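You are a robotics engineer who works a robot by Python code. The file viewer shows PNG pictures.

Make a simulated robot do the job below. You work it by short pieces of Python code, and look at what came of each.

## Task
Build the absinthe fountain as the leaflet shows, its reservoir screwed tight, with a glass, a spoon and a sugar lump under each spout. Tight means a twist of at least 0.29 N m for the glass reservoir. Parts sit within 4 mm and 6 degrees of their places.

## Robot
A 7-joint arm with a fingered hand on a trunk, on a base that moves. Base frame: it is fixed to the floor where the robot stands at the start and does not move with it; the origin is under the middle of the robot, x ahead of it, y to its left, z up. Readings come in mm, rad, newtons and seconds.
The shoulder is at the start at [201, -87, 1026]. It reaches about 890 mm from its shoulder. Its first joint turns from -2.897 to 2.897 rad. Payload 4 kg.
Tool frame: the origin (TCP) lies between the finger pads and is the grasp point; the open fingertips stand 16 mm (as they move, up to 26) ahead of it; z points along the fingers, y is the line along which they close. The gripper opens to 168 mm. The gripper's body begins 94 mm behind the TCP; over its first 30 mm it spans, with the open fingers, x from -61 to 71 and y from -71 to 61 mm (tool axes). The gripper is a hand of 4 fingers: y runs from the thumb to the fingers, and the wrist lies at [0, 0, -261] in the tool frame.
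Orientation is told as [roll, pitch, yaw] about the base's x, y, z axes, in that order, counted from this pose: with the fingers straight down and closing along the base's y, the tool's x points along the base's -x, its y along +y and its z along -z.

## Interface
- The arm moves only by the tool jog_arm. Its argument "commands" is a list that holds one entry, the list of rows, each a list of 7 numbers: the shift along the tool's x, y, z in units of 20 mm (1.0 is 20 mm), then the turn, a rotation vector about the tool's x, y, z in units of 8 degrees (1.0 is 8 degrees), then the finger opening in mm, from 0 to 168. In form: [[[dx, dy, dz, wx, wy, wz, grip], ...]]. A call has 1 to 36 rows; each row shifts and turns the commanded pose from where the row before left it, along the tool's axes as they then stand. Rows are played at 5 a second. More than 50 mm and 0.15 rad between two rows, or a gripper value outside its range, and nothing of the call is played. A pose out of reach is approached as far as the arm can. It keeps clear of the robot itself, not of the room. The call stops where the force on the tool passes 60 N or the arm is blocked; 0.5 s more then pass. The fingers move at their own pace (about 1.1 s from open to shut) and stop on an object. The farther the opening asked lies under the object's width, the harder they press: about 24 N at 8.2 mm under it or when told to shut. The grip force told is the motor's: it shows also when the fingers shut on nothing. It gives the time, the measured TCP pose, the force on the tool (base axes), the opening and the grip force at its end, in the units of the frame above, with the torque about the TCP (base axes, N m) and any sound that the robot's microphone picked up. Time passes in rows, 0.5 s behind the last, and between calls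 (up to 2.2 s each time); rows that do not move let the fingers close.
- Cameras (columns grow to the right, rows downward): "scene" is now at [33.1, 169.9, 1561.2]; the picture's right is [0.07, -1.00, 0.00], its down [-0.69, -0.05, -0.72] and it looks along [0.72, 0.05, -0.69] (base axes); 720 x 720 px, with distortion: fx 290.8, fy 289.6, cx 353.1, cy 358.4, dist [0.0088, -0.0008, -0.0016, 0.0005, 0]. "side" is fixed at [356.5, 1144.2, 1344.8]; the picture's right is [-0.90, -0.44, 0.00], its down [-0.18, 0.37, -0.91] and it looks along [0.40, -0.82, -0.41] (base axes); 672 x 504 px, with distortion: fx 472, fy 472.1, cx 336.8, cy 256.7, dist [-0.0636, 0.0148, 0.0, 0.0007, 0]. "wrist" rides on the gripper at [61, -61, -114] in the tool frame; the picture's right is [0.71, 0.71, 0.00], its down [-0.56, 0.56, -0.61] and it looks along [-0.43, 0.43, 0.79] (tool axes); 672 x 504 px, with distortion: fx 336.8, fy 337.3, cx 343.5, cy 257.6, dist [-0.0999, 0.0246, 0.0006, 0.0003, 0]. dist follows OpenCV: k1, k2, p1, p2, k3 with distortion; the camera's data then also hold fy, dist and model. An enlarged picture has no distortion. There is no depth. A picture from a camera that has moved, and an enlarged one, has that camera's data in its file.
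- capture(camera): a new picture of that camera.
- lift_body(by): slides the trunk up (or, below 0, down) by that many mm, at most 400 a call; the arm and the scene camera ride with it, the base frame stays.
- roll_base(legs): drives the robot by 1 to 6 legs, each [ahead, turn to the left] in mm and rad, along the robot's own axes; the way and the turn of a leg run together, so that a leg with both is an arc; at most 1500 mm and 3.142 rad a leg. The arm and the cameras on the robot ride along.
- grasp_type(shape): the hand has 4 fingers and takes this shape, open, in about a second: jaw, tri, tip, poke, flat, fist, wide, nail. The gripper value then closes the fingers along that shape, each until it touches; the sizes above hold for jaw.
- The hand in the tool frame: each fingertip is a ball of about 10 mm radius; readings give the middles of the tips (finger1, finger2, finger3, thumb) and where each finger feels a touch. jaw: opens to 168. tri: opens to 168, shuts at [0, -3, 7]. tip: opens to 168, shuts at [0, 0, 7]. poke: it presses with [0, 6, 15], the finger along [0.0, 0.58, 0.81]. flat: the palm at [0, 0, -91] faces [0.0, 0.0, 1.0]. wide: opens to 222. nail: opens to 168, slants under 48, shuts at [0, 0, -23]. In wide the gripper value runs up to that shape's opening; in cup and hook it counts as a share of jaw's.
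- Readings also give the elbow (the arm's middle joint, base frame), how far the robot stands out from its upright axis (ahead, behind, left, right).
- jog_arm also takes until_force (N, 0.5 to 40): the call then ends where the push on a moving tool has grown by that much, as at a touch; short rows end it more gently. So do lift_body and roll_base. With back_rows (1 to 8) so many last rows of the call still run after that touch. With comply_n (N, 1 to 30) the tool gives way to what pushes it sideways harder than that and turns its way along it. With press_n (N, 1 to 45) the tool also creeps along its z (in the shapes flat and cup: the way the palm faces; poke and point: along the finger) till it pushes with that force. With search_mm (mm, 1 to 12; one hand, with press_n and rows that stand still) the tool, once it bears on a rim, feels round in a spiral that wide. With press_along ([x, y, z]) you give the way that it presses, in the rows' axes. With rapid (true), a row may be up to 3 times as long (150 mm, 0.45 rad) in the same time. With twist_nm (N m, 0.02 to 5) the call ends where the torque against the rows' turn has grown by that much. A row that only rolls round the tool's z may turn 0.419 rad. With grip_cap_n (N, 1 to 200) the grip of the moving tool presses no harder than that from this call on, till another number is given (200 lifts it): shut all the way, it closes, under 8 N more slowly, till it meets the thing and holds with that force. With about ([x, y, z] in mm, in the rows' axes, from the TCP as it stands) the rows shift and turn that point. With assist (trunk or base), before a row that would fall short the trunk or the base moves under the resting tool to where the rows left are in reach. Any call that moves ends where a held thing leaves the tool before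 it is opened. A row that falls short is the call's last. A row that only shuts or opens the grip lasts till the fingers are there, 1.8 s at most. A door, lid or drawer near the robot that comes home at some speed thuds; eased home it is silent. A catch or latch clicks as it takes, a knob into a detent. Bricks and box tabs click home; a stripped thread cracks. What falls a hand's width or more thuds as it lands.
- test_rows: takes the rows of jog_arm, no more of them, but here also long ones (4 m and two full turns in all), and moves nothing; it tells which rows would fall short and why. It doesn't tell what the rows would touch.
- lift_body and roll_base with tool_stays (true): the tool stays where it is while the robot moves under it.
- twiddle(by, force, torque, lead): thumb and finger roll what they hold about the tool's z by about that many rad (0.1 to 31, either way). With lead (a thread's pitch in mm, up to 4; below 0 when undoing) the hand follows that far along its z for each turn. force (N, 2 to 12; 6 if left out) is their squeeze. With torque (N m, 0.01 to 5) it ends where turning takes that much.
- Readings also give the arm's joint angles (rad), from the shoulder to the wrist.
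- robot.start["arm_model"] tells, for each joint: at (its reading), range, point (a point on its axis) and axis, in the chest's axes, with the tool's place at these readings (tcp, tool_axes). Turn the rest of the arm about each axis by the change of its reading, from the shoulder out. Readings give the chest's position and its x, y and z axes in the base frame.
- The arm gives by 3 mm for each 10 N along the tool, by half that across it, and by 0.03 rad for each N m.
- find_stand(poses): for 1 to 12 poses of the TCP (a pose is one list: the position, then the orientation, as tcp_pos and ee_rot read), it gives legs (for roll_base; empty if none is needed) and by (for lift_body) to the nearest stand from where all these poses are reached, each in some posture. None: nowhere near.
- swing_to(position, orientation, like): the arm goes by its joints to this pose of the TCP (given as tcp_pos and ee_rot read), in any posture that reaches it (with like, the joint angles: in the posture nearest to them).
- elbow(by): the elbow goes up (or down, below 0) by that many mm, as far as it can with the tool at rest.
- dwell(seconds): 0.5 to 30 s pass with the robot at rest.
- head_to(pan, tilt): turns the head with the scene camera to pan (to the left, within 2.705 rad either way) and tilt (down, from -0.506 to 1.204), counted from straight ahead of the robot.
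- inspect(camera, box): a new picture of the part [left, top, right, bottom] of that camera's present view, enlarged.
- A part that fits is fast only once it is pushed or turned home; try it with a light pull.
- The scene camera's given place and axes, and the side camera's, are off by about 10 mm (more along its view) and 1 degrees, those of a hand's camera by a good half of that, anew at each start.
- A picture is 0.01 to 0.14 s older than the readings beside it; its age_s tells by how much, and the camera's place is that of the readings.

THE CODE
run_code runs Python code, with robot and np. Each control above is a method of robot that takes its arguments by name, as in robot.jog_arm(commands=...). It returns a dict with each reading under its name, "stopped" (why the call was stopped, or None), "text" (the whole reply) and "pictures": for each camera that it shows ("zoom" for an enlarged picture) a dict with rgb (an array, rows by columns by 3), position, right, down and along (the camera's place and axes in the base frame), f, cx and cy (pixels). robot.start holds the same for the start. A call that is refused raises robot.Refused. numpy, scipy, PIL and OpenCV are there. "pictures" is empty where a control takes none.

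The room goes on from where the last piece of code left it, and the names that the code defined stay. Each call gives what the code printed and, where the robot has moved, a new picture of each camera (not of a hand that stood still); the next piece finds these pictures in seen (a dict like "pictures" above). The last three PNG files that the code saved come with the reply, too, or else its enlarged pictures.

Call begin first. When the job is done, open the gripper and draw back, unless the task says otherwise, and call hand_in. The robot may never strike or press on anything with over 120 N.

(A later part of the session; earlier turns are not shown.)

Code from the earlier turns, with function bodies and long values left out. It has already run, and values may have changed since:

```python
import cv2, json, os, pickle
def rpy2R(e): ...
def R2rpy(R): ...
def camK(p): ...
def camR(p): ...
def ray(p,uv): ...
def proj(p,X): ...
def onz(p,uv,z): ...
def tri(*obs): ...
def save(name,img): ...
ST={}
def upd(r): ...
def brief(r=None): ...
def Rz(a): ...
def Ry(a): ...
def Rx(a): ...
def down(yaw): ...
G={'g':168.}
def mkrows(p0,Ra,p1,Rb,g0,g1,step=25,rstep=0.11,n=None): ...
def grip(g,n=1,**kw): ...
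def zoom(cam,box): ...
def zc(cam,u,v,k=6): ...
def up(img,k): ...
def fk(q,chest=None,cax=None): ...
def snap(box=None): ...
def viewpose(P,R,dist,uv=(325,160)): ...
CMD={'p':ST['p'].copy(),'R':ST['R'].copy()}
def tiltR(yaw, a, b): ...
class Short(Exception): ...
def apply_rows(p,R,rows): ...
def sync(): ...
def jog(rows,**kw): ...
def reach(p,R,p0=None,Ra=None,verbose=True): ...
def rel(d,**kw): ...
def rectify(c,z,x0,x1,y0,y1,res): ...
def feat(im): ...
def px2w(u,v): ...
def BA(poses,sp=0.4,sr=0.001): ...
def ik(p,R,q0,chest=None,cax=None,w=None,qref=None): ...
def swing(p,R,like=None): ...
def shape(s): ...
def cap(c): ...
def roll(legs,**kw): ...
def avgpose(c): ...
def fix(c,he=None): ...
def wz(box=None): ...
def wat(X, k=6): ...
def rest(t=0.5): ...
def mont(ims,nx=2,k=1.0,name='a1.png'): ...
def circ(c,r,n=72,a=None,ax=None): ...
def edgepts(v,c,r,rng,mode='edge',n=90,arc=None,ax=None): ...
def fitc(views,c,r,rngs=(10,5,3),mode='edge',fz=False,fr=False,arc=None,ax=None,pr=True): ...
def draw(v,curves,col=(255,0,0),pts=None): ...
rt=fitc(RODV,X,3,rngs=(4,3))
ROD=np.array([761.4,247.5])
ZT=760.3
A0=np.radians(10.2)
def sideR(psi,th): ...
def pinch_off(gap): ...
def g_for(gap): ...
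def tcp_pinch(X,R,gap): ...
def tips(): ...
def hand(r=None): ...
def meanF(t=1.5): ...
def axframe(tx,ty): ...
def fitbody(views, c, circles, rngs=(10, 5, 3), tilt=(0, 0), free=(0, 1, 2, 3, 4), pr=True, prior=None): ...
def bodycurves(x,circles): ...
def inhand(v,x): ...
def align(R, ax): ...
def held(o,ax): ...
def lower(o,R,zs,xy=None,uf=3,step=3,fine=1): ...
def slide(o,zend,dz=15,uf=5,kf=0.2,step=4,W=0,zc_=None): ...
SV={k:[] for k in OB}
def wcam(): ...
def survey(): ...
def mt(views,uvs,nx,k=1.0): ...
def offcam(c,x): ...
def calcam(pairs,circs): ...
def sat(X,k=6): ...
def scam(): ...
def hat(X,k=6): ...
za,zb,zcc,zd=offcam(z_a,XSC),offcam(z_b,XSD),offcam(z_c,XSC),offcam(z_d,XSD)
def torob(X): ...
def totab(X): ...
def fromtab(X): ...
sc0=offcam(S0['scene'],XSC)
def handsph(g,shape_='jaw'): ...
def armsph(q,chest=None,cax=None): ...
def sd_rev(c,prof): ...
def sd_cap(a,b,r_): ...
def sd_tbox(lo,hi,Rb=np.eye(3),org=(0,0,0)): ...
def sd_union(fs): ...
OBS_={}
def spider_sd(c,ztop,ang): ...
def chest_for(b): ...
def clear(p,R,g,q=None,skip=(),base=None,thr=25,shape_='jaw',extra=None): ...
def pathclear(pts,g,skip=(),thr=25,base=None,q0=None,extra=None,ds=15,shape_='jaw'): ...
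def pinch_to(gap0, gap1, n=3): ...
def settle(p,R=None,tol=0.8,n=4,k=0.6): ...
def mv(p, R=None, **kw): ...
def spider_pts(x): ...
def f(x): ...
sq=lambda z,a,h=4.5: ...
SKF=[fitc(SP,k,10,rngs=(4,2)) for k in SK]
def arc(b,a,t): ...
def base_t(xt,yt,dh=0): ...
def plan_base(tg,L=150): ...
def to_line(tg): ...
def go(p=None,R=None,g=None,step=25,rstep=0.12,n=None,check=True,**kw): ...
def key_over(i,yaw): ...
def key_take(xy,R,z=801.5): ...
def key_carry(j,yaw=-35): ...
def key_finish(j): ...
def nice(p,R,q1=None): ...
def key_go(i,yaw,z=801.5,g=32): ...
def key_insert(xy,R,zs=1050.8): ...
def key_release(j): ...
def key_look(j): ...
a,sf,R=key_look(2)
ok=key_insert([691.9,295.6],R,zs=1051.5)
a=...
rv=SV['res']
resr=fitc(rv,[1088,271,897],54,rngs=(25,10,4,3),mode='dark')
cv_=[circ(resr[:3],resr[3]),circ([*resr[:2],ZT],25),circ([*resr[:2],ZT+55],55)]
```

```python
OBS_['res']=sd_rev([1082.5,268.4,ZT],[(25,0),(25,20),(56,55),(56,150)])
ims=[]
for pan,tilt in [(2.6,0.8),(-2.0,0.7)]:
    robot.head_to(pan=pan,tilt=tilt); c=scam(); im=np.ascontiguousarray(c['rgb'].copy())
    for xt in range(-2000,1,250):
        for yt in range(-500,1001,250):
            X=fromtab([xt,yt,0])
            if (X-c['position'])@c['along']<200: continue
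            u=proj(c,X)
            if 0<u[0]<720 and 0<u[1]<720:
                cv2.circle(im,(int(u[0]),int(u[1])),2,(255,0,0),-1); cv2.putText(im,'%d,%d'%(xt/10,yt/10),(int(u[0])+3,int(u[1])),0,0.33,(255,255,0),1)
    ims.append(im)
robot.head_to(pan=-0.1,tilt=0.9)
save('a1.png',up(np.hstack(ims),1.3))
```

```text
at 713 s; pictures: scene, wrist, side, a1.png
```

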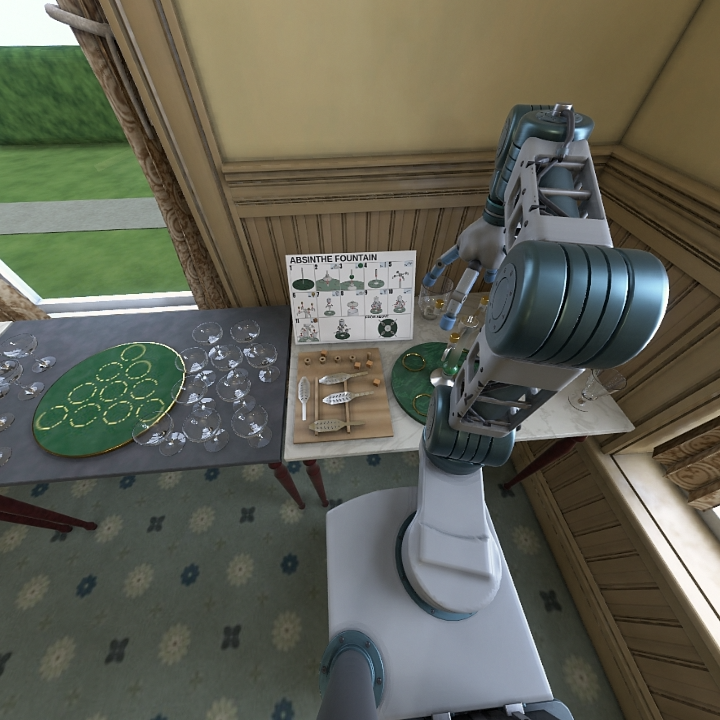

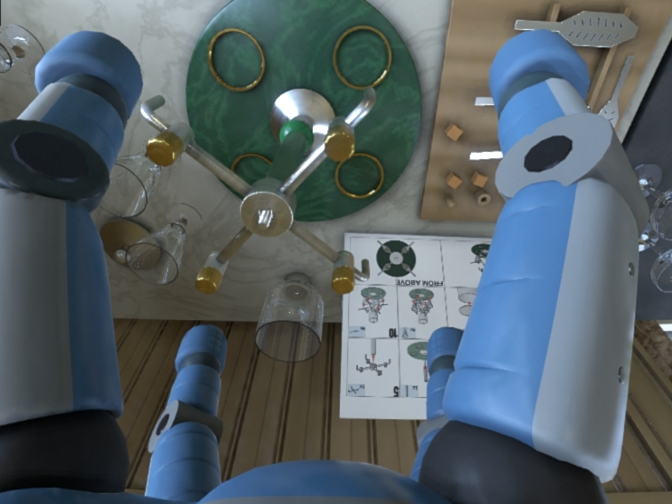

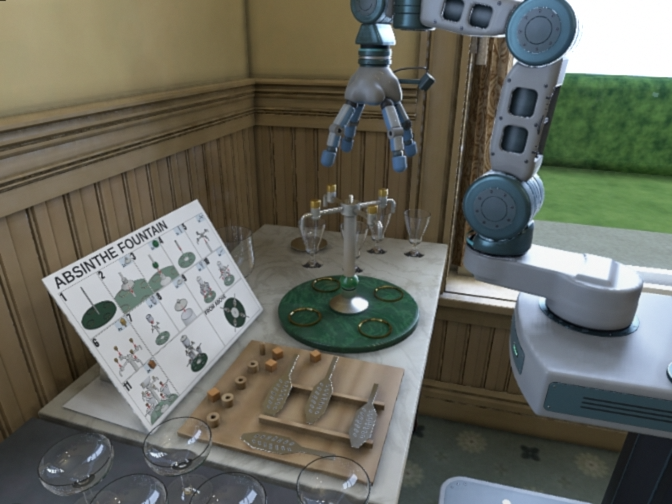

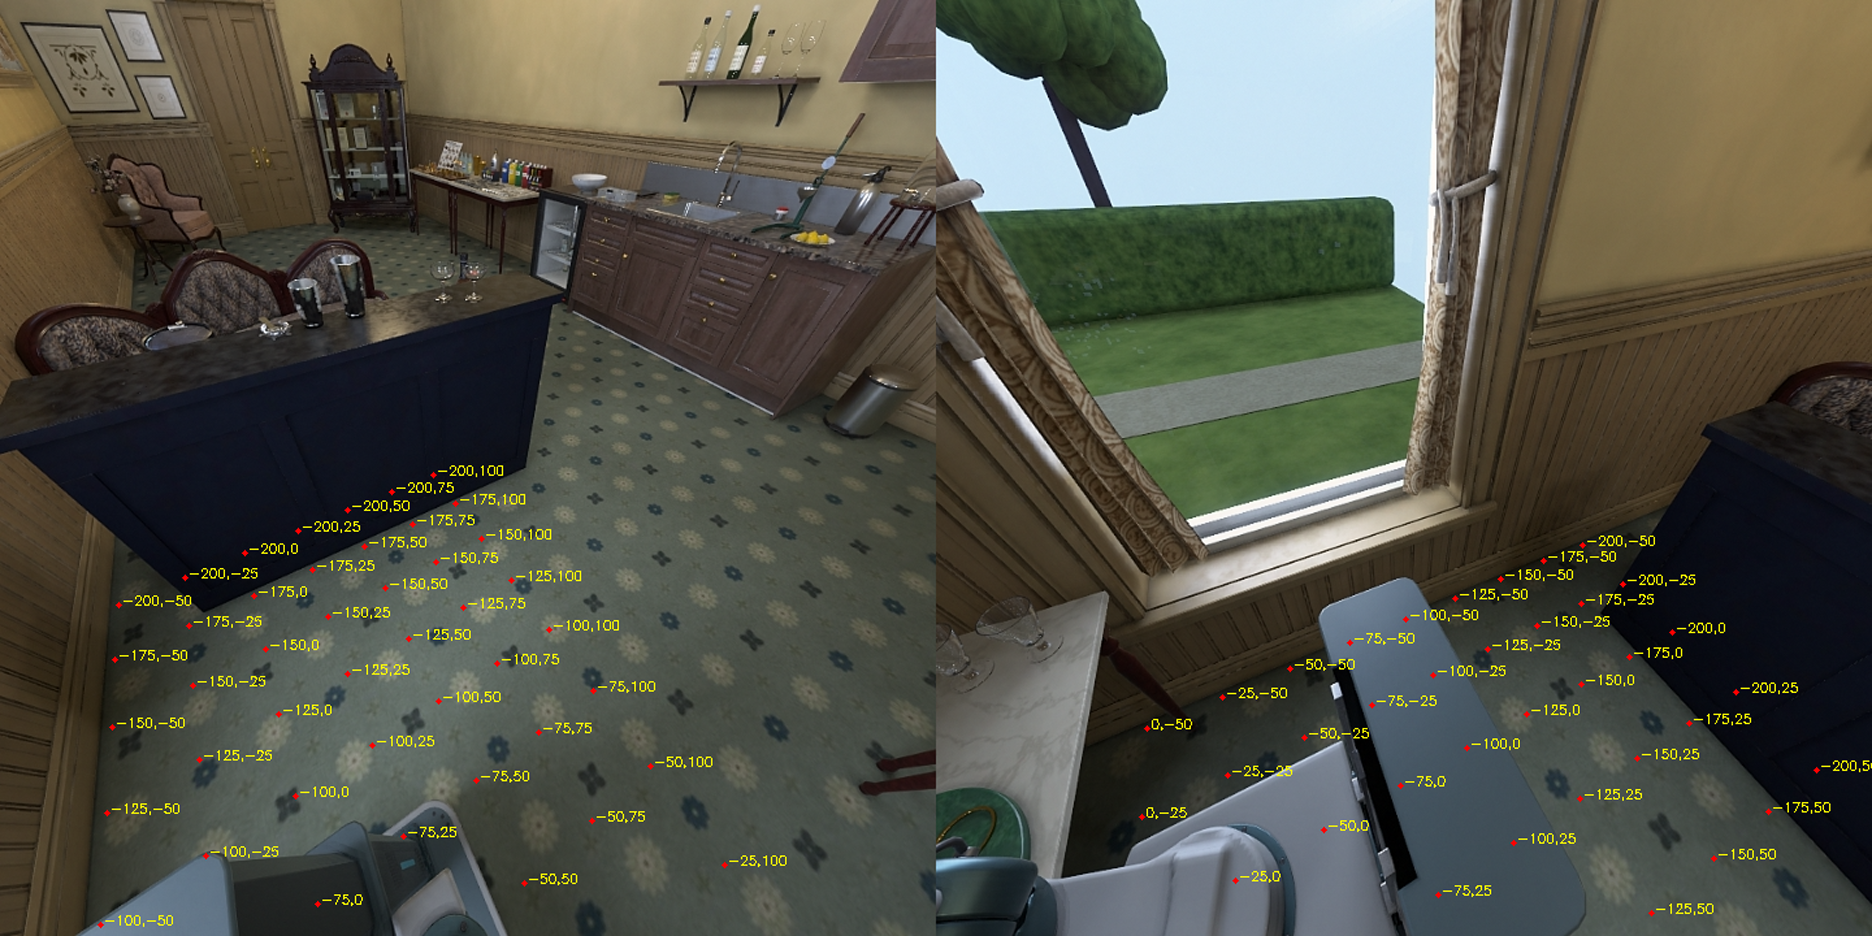

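```python
def base_check(legs,g=None,extra=None,skip=()):
    b0=np.array(ST['robot x, y, heading'],float); b=b0.copy(); best={}; ymin=1e9;xmin=1e9;legd=1e9
    pr=Rz(-b0[2])@(ST['p']-[b0[0],b0[1],0]); Rr=Rz(-b0[2])@ST['R']
    per=np.array([[x,y,0] for x in np.linspace(-260,265,8) for y in (-267,267)]+[[x,y,0] for x in(-260,265) for y in np.linspace(-267,267,8)])
    plat=np.array([[178,0,880],[165,100,880],[165,-100,880],[147,190,880],[147,-190,880],[0,190,880],[0,-190,880]])
    for a,t in legs:
        for s in np.linspace(0,1,12):
            c=arc(b,a*s,t*s); Rb=Rz(c[2]); o=np.array([c[0],c[1],0])
            T=np.array([totab(o+Rb@x) for x in per]); ymin=min(ymin,T[:,1].min()); xmin=min(xmin,T[:,0].min())
            for L in [(-165,-440),(-160,445),(-160,556)]: legd=min(legd,np.hypot(T[:,0]-L[0],T[:,1]-L[1]).min()-25)
            res_=clear(o+Rb@pr,Rb@Rr,G['g'] if g is None else g,ST['joint angles'],skip,base=c,thr=80,extra=extra)
            res_+=[(round(float(f(o+plat@Rb.T).min())-16,1),k,'platform') for k,f in OBS_.items() if k not in skip]
            for d,k,nm in res_:
                if d<80 and (k not in best or d<best[k][0]): best[k]=(d,k,nm)
        b=arc(b,a,t)
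    print('base ymin',round(ymin),'xmin',round(xmin),'leg',round(legd),sorted(best.values()),'end',totab([b[0],b[1],0])[:2],round(b[2]-A0,3))
    return ymin>-475 and xmin>-1650 and legd>25 and all(d>20 for d,_,_ in best.values())
go([700,380,1170],g=130)
tg=base_t(-425,-115); legs=plan_base(tg,L=370); print(np.array(legs))
ok=base_check(legs)
if ok:
    roll(legs[:2]); l2=to_line(base_t(-560,-115)); print(np.array(l2))
    if base_check(l2): roll(l2)
brief()
```

```text
[[-370.      0.85]
 [-370.     -0.85]
 [ 749.5     0.  ]]
base ymin -428 xmin -1435 leg 33 [(68.7, 'spider', 'link1'), (76.5, 'kk3', 'shoulder')] end [-425. -115.] -0.0
base [-386.8, -69.1, 0.162]
[[313.08   0.  ]
 [313.08   0.01]]
base ymin -383 xmin -1450 leg 117 [] end [-560. -115.] 0.0
base [243.3, 33.4, 0.177]
t 723.8 tcp [ 729.    86.6 1174.9] rot [0.002, -0.001, -0.617] F [-0.2  0.4  0.1] M [0.03, -0.02, -0.01] w 129.2 gf 0.1 q [0.09, -0.0, -0.21, 1.68, 0.01, 1.66, -0.86]
at 724 s; pictures: scene, wrist, side
```

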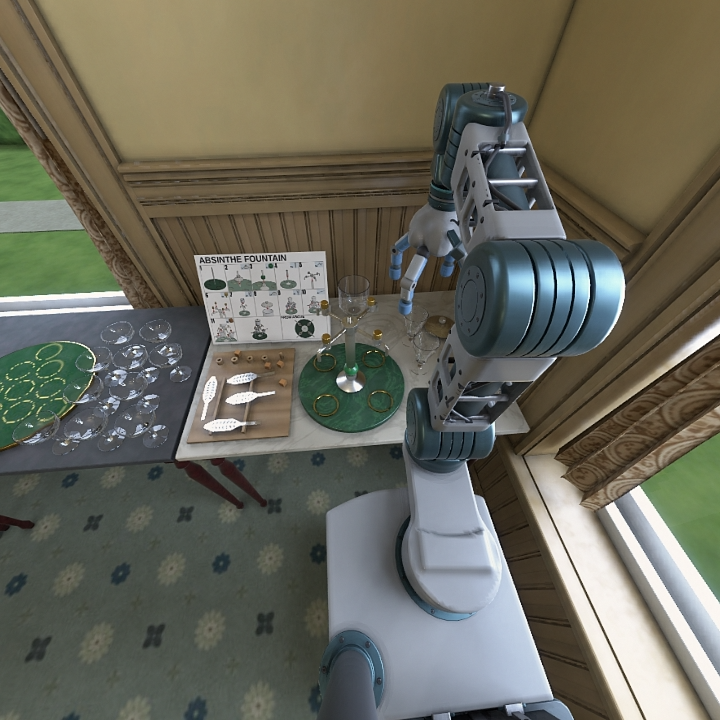

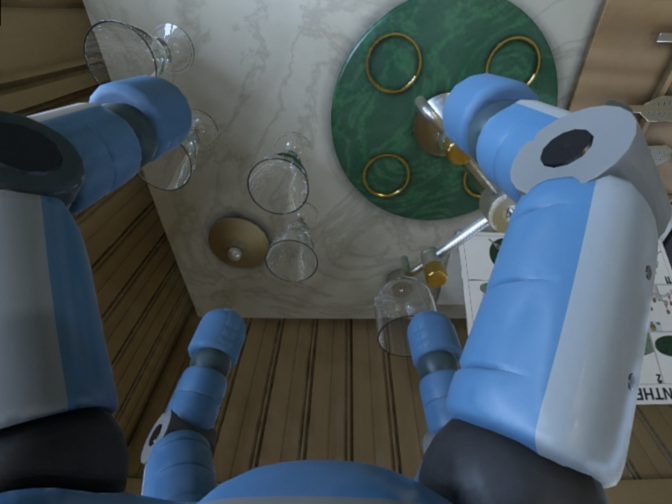

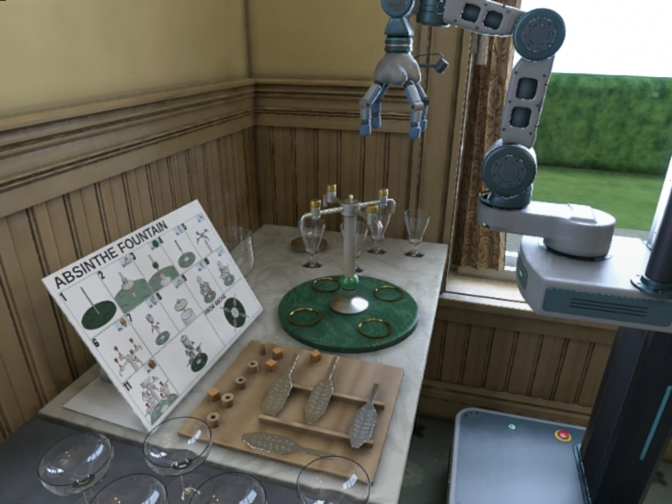

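```python
b=np.array(ST['robot x, y, heading']); b2=arc(b,125,0); print(totab([*b2[:2],0])); base_check([[125,0]])
d=np.r_[b2[:2]-b[:2],0]; R=down(A0-np.pi/4); pR=np.array([1082.5,268.4,909.5-27+7])
q=pathclear([(CMD['p']+d,CMD['R']),(fromtab([200,-80,1120]),R),(pR+[0,0,90],R),(pR,R)],128,thr=70,base=b2,skip=('res',))
RESX=np.array([[0,0,z,56] for z in (0,40,70)]+[[0,0,105,25]],float)
q=pathclear([(pR,R),(pR+[0,0,40],R),(fromtab([270,-80,1000]),R),(fromtab([215,-130,1100]),R),(fromtab([170,-170,1200]),R),(fromtab([80,-170,1215]),R)],112,thr=70,base=b2,q0=q,skip=('res','table'),extra=RESX)
```

```text
[-422.83 -119.1     0.  ]
base ymin -386 xmin -808 leg 29 [(68.2, 'spider', 'link1'), (76.2, 'kk3', 'shoulder')] end [-422.83 -119.1 ] -0.001
clear [(17.5, 'leaflet', 'f0'), (54.6, 'kk3', 'upper'), (58.8, 'spider', 'link1'), (63.0, 'wallB', 'k1')] ikerr 0.0 qend [-0.09 -0.04  1.01  0.92  0.    1.21 -0.66]
clear [(20.7, 'leaflet', 'f0'), (54.6, 'kk3', 'upper'), (58.8, 'spider', 'link1'), (64.3, 'wallB', 'k2')] ikerr 0.0 qend [ 0.1   0.02 -0.1   1.43  0.    1.81 -0.91]
at 724 s; pictures: none, as the robot has not moved
```

```python
r=roll([[122,0]]); print(totab([*ST['robot x, y, heading'][:2],0])); brief()
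grip(128); go(fromtab([200,-80,1120]),R); brief(); print(clear(ST['p'],ST['R'],128,ST['joint angles'],thr=70))
go(pR+[0,0,90],R,step=15); brief(); print(clear(ST['p'],ST['R'],128,ST['joint angles'],thr=70))
settle(pR+[0,0,70],R,tol=1.5,n=3); rest()
v=wz([120,60,560,390]); r2=fitc([v],resr[:3],54.8,rngs=(14,8,6),mode='dark',fz=True)
mont([draw(v,[circ(r2[:3],r2[3]),circ([*r2[:2],ZT],25)],pts=tips()),sat(pR+[0,0,70],3)],k=1.2)
```

```text
base [363.1, 56.3, 0.184]
[-425.86 -117.65    0.  ]
t 725.6 tcp [ 848.5  110.  1174.7] rot [0.002, 0.0, -0.612] F [0.7 0.5 0.7] M [0.02, 0.0, -0.02] w 129.2 gf 0.0 q [0.09, -0.0, -0.21, 1.68, 0.01, 1.66, -0.86] 
t 729.4 tcp [ 971.9  201.2 1122.1] rot [0.002, 0.002, -0.614] F [-0.1 -0.6  0.3] M [0.02, -0.03, 0.0] w 127.3 gf 0.1 q [0.0, -0.09, 0.31, 1.26, 0.03, 1.57, -0.72] 
[(66.1, 'spider', 'link1')]
t 732.4 tcp [1080.3  268.4  982.7] rot [0.001, -0.001, -0.613] F [-1.3  0.9  0.3] M [-0.01, 0.03, 0.02] w 127.3 gf 0.1 q [-0.07, -0.05, 0.96, 0.68, -0.0, 1.5, -0.65] 
[(16.9, 'leaflet', 'k1'), (56.3, 'res', 't2'), (61.8, 'kk3', 'upper'), (63.9, 'spider', 'link1'), (64.9, 'wallB', 'k1')]
settled [ 1.4  0.1 -3.1] [0.001, -0.001, -0.003]
fit [1082.98  268.44  909.33   53.76] med px 0.04 90
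at 735 s; pictures: scene, wrist, side, a1.png
```

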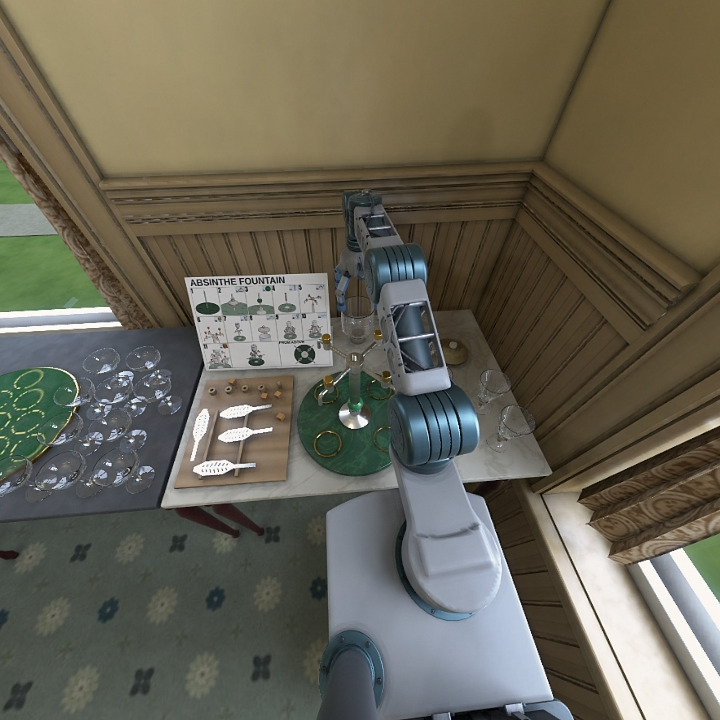

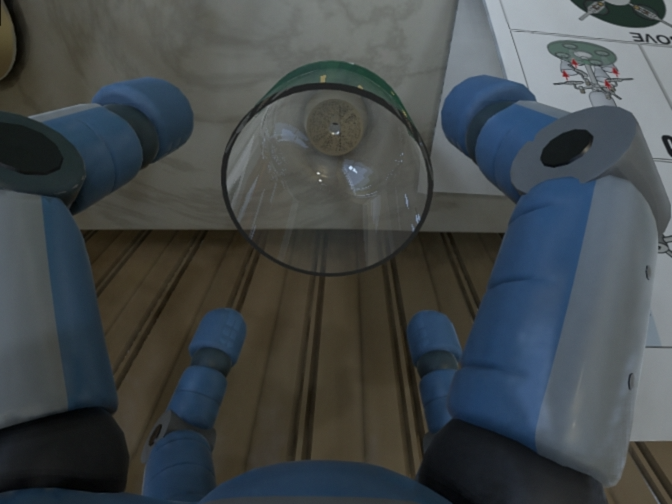

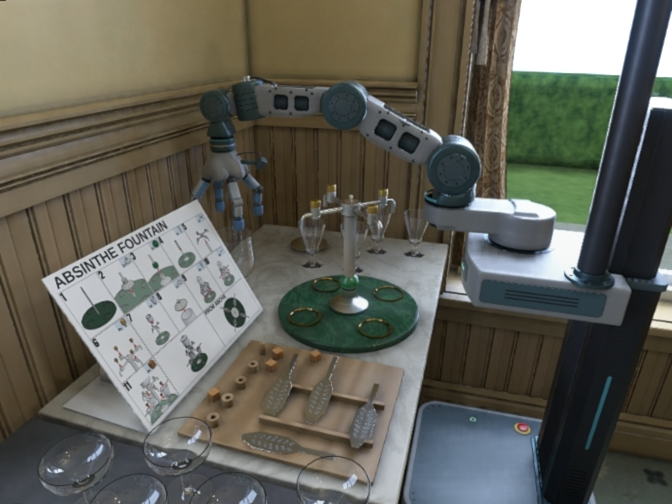

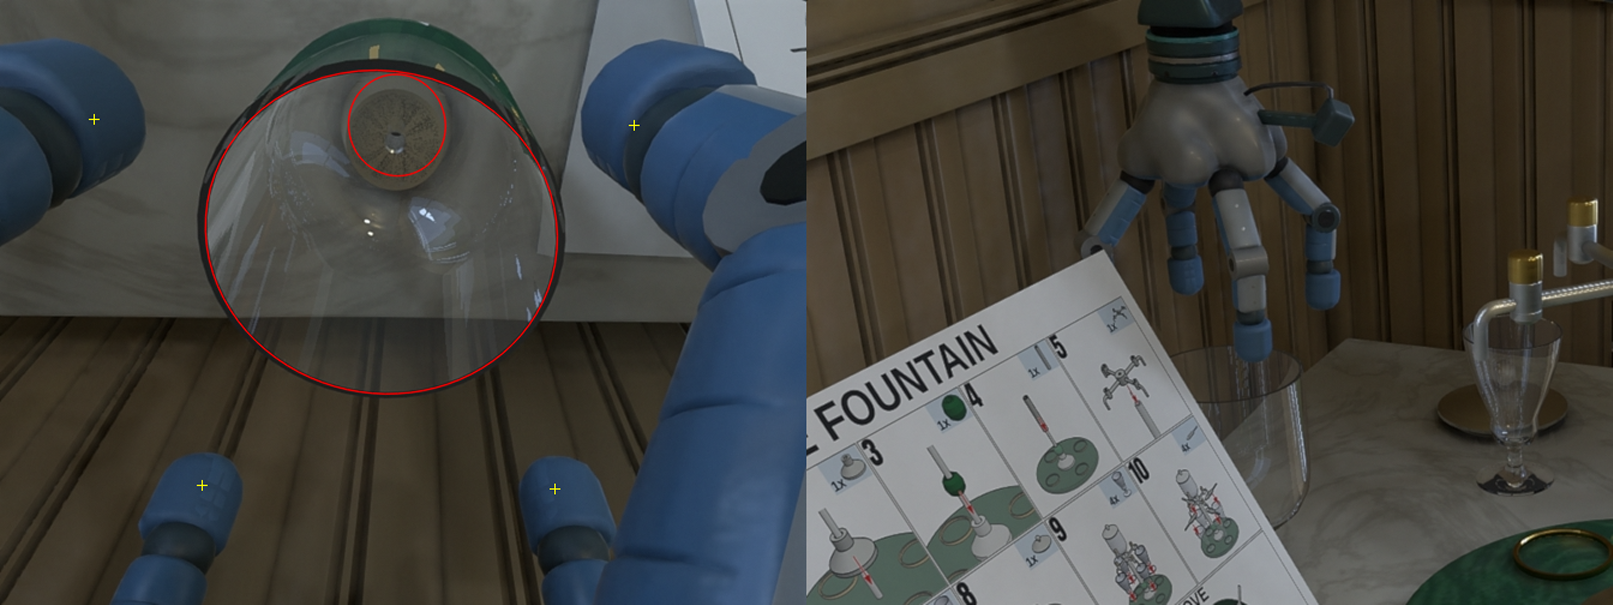

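```python
pR=np.array([1082.9,268.4,889.5])
mv(pR+[0,0,45],R,step=8); brief(); settle(pR+[0,0,45],R,tol=2,n=2); mv(pR,R,step=5,until_force=3); settle(pR,R,tol=1.2,n=3); brief()
grip(116,2); hand(); grip(110,2); hand(); grip(101,3); hand(); brief()
rel([0,0,15],step=3); print(meanF()); hand(); brief()
```

```text
t 736.4 tcp [1084.2  267.2  933.8] rot [-0.001, 0.0, -0.604] F [-0.6 -0.3  0.4] M [0.01, 0.0, -0.02] w 127.3 gf 0.0 q [-0.06, -0.06, 0.99, 0.8, -0.0, 1.35, -0.66] 
settled [-1.3  1.2  0.7] [0.001, -0.001, -0.003]
settled [ 3.6 -1.7  0.5] [0.001, 0.0, -0.003]
t 740.7 tcp [1079.3  270.1  889. ] rot [-0.001, -0.001, -0.604] F [-0.8 -0.8 -0.5] M [0.0, 0.0, -0.02] w 127.3 gf 0.0 q [-0.06, -0.07, 1.03, 0.89, 0.0, 1.23, -0.66] 
w 115.4 gf 0.0 tips [[66.8, 0.2, 6.9], [0.1, 66.9, 7.3], [-66.8, 0.6, 7.0], [0.3, -66.8, 6.8]] touch []
w 110.7 gf 0.0 tips [[63.8, -0.8, 6.9], [-0.4, 65.3, 7.1], [-64.9, 0.2, 6.9], [0.2, -65.1, 7.2]] touch []
w 103.4 gf 7.1 tips [[61.2, -0.3, 7.3], [-0.1, 61.1, 6.7], [-61.8, 0.5, 7.6], [-0.1, -60.5, 6.8]] touch ['touch: [[54.2, 0.7, 6.3], [0.0, 53.4, 7.5], [-54.3, -0.2, 6.4], [0.1, -54.2, 6.9]]']
t 744.1 tcp [1079.4  270.2  888.9] rot [-0.001, -0.001, -0.604] F [ 1.1 -0.4 -0.8] M [0.04, 0.02, -0.03] w 103.4 gf 7.1 q [-0.06, -0.07, 1.03, 0.89, 0.0, 1.23, -0.66] 
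(array([ 0.3, -0.4, -3.7]), array([0.03, 0.  , 0.  ]))
w 103.5 gf 6.9 tips [[61.2, 0.1, 8.1], [-0.1, 61.1, 6.7], [-61.8, 0.5, 7.6], [-0.5, -60.8, 6.1]] touch ['touch: [[53.9, 0.5, 7.0], [0.1, 54.3, 6.8], [-54.0, 0.3, 6.7], [0.2, -53.7, 5.6]]']
t 747.1 tcp [1081.8  267.5  906.1] rot [-0.001, -0.001, -0.604] F [ 0.3 -0.4 -3.7] M [0.03, 0.0, 0.0] w 103.5 gf 6.9 q [-0.06, -0.07, 1.0, 0.89, 0.0, 1.26, -0.66]
at 747 s; pictures: scene, wrist, side
```

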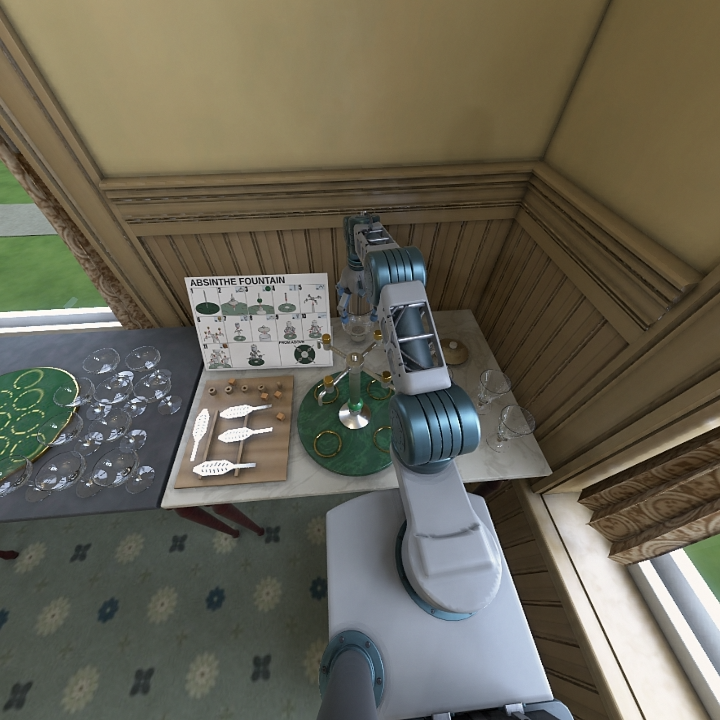

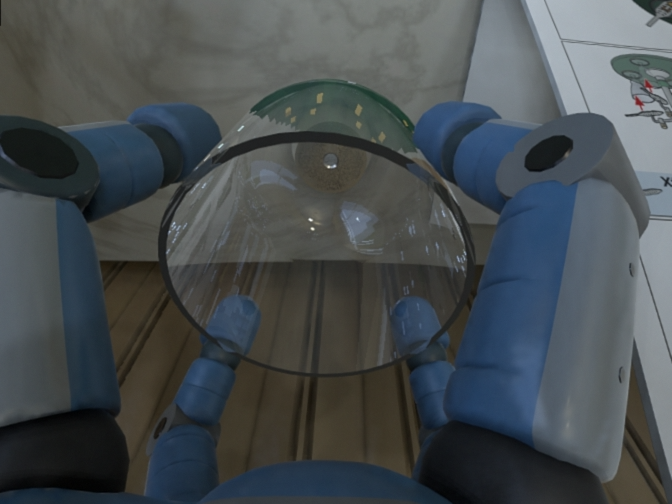

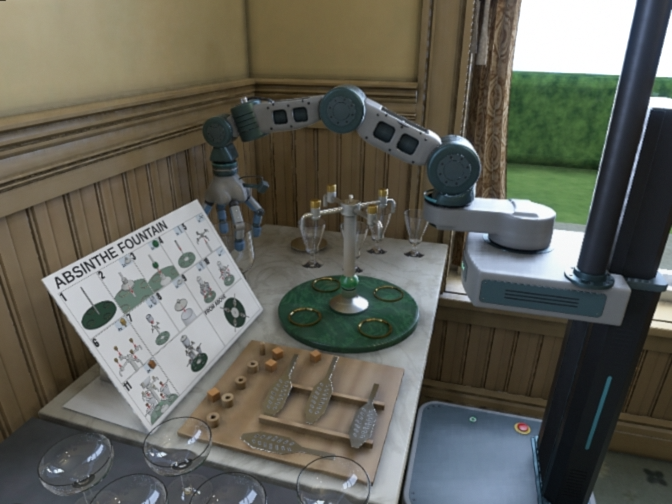

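```python
grip(97,3); hand()
sync()
go(pR+[0,0,45],R,step=8); go(fromtab([270,-80,1000]),R,step=12); go(fromtab([215,-130,1100]),R,step=12); go(fromtab([170,-170,1200]),R,step=12); hand(); brief()
OBS_.pop('res')
if base_check([[-110,0]],g=112,extra=RESX): roll([[-110,0]])
go(fromtab([20,-170,1215]),R,step=12); brief()
v=wz([130,50,510,335]); v2=wat(ST['p']-[0,0,110],6); s=sat(ST['p']-[0,0,55],4)
cv_=[circ(ST['p']+[0,0,20.5],55),circ(ST['p']-[0,0,129],25),circ(ST['p']-[0,0,129],4),circ(ST['p']-[0,0,109],4)]
mont([draw(x_,cv_) for x_ in (v,v2,s)])
```

```text
w 101.8 gf 14.0 tips [[61.2, 0.1, 8.1], [-0.1, 61.1, 6.7], [-61.8, 0.5, 7.6], [0.3, -59.6, 6.5]] touch ['touch: [[54.5, 0.6, 6.8], [-0.1, 54.0, 7.3], [-53.9, 0.1, 7.6], [0.1, -54.2, 6.6]]']
w 101.7 gf 14.2 tips [[61.2, 0.1, 8.1], [-0.1, 61.1, 6.7], [-61.8, 0.5, 7.6], [0.3, -59.6, 6.5]] touch ['touch: [[54.1, 0.2, 7.1], [0.3, 54.0, 6.6], [-53.5, 0.1, 7.3], [0.1, -53.7, 5.6]]']
t 756.7 tcp [ 957.9  112.7 1198.7] rot [0.001, -0.001, -0.605] F [-0.1  1.1 -3.7] M [-0.03, 0.02, 0.02] w 101.7 gf 14.2 q [0.13, -0.04, 0.28, 1.03, 0.0, 1.83, -0.87] 
base ymin -387 xmin -798 leg 32 [(66.2, 'kk0', 'held'), (72.9, 'spider', 'link1')] end [-535.96 -118.29] 0.006
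base [251.3, 31.5, 0.185]
t 759.9 tcp [ 812.    82.7 1217.8] rot [0.003, -0.001, -0.611] F [-0.1  0.1 -4. ] M [-0.01, 0.01, 0.01] w 101.7 gf 14.3 q [0.14, -0.04, 0.14, 1.13, 0.0, 1.86, -0.88]
at 760 s; pictures: scene, wrist, side, a1.png
```

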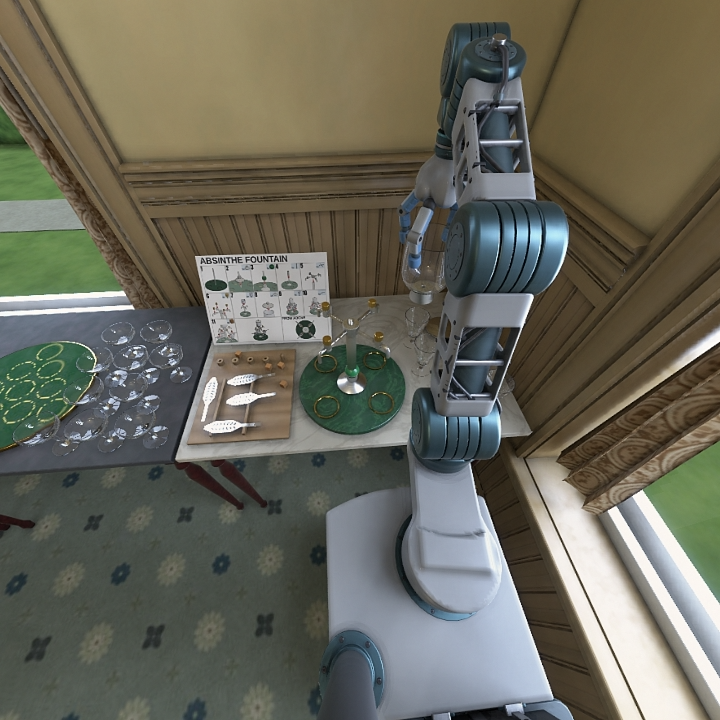

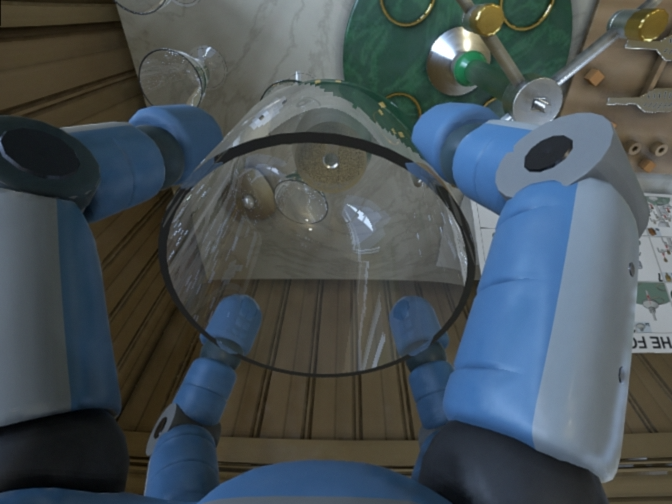

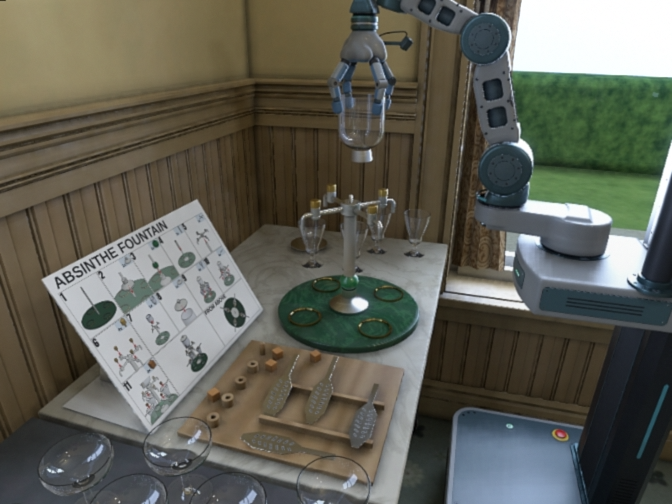

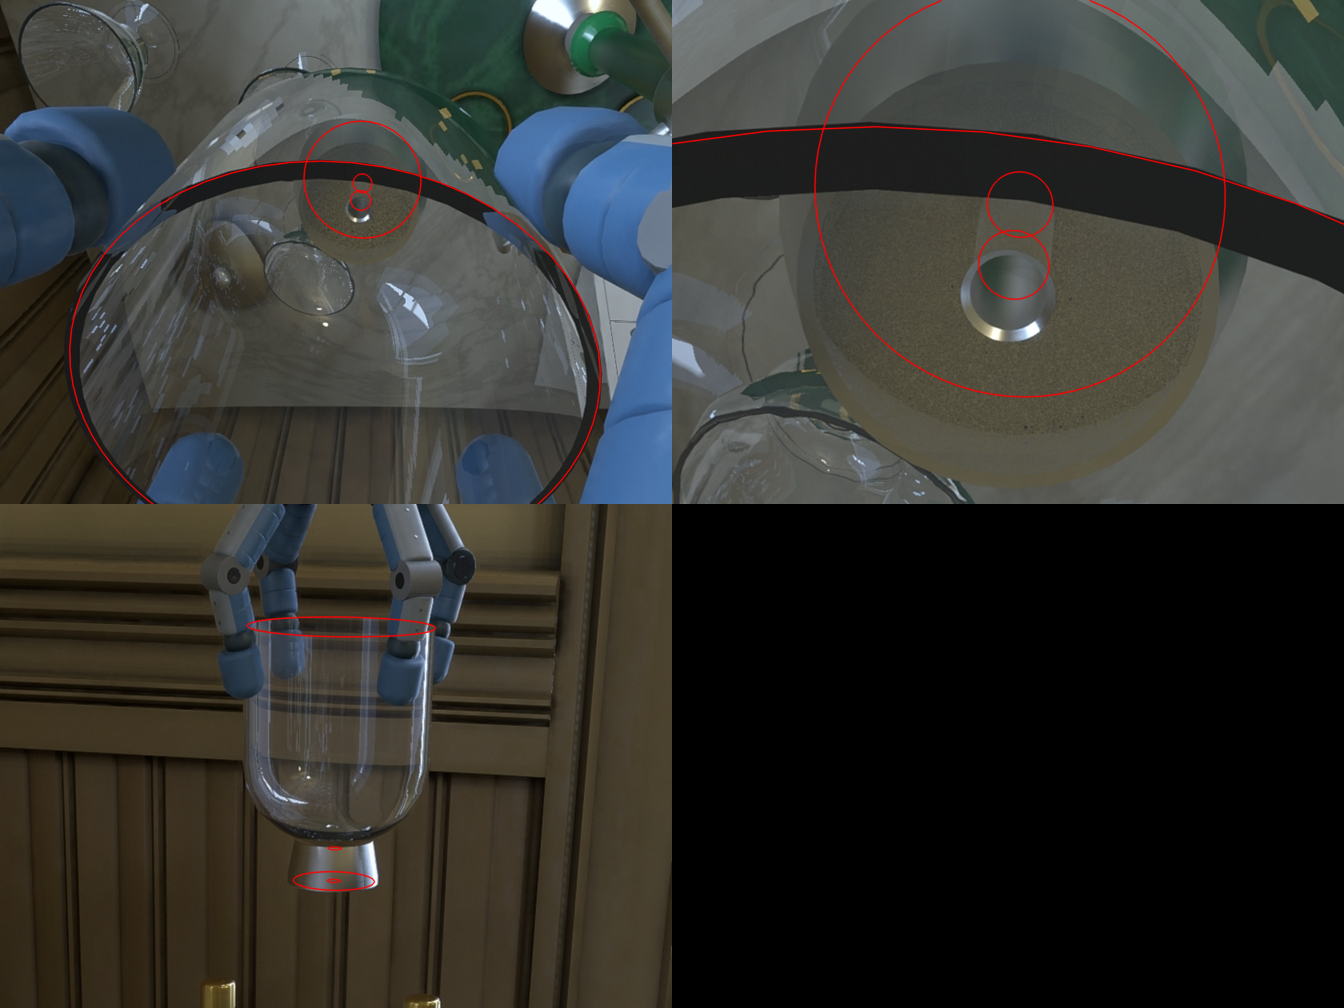

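```python
go([*ROD,1212],R,step=12); brief()
def rollz(a,per=0.40,dz=0.0,g=None,**kw):
    g=G['g'] if g is None else g; n=int(np.ceil(abs(a)/per-1e-6))
    return jog([[0,0,dz/n/20,0,0,a/n/np.radians(8),g]]*n,**kw)
def lim():
    return [l for l in ST['text'].split('\n') if l.startswith('joints allow')]
print(lim())
for i in range(4):
    rollz(-0.55,per=0.3); brief(); print(lim())
    if ST['joint angles'][6]<-2.4: break
```

```text
t 763.4 tcp [ 760.4  249.3 1214.4] rot [0.001, -0.002, -0.611] F [ 0.  -0.3 -5.1] M [0.02, 0.01, -0.02] w 101.8 gf 14.3 q [-0.15, -0.12, 0.11, 1.2, -0.0, 1.84, -0.5] 
["joints allow a turn about the tool's z of: [3.665, -2.618]"]
t 764.4 tcp [ 763.1  247.6 1214.6] rot [-0.002, 0.001, -0.057] F [ 0.  -0.4 -3.3] M [0.03, -0.02, 0.01] w 101.8 gf 14.1 q [-0.07, -0.24, 0.12, 1.18, -0.0, 1.84, -1.01] 
["joints allow a turn about the tool's z of: [4.363, -2.094]"]
t 765.4 tcp [ 763.3  247.4 1214.1] rot [-0.004, 0.002, 0.491] F [-0.6  0.3 -3.9] M [-0.01, 0.02, 0.0] w 101.7 gf 14.0 q [0.0, -0.35, 0.14, 1.16, -0.01, 1.84, -1.52] 
["joints allow a turn about the tool's z of: [4.887, -1.571]"]
t 766.3 tcp [ 762.1  247.8 1214.6] rot [-0.003, 0.005, 1.042] F [ 0.1 -1.3 -4.4] M [0.02, 0.01, 0.0] w 101.8 gf 14.2 q [0.07, -0.45, 0.15, 1.14, -0.02, 1.85, -2.03] 
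["joints allow a turn about the tool's z of: [5.411, -1.047]"]
t 767.2 tcp [ 760.2  247.4 1216.3] rot [0.003, 0.002, 1.592] F [ 0.5 -0.8 -3.8] M [0.0, -0.01, 0.0] w 101.8 gf 13.7 q [0.14, -0.54, 0.18, 1.1, -0.01, 1.87, -2.56] 
["joints allow a turn about the tool's z of: [5.934, -0.524]"]
at 767 s; pictures: scene, wrist, side
```

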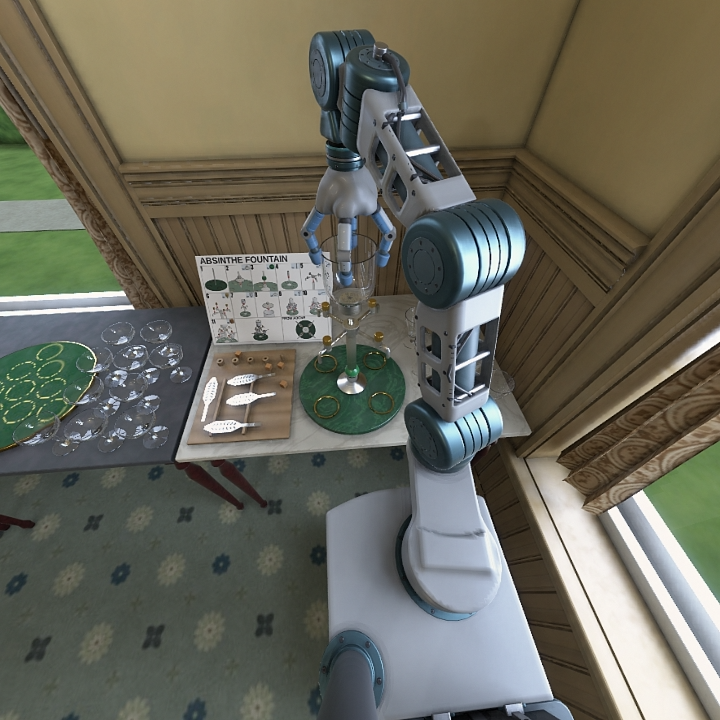

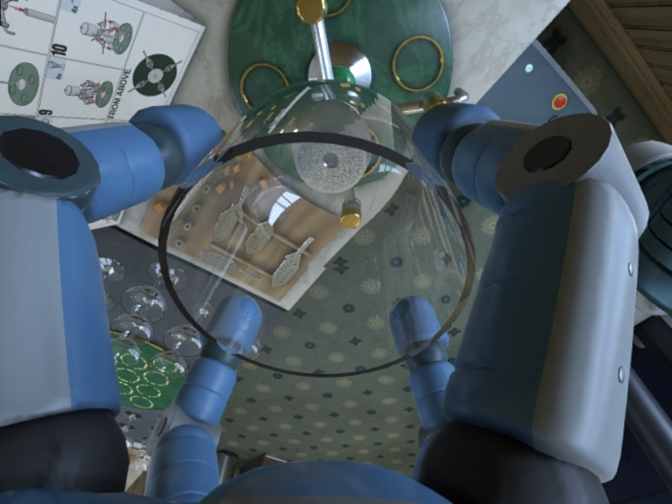

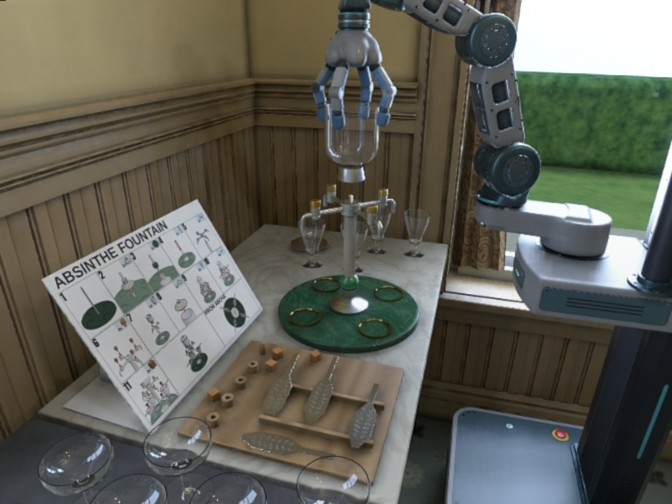

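```python
R=down(1.592); settle([*ROD,1187],R,tol=0.9,n=4); rest(1); brief(); print(meanF(2))
s=sat([*ROD,1065],6); h=hat([*ROD,1075],6); v=wat(ST['p']-[0,0,115],6)
cv_=[circ([*ROD,1058],26.5),circ([*ROD,1087],22),circ([*ROD,1087],4),circ([*ROD,1036],21)]
mont([draw(s,cv_),draw(h,cv_)[108:612,24:696],draw(v,cv_+[circ(rt[:3],3)])],nx=2,k=1.2)
```

```text
settled [-0.5 -1.9 -0.6] [0.002, -0.001, -0.003]
t 772.7 tcp [ 761.8  249.4 1187.7] rot [0.001, 0.002, 1.595] F [ 0.1 -0.8 -3.6] M [-0.01, -0.03, 0.01] w 101.8 gf 14.3 q [0.17, -0.58, 0.15, 1.25, -0.02, 1.75, -2.55] 
(array([-1.2,  0.2, -4.3]), array([ 0.  , -0.02, -0.02]))
at 775 s; pictures: scene, wrist, side, a1.png
```

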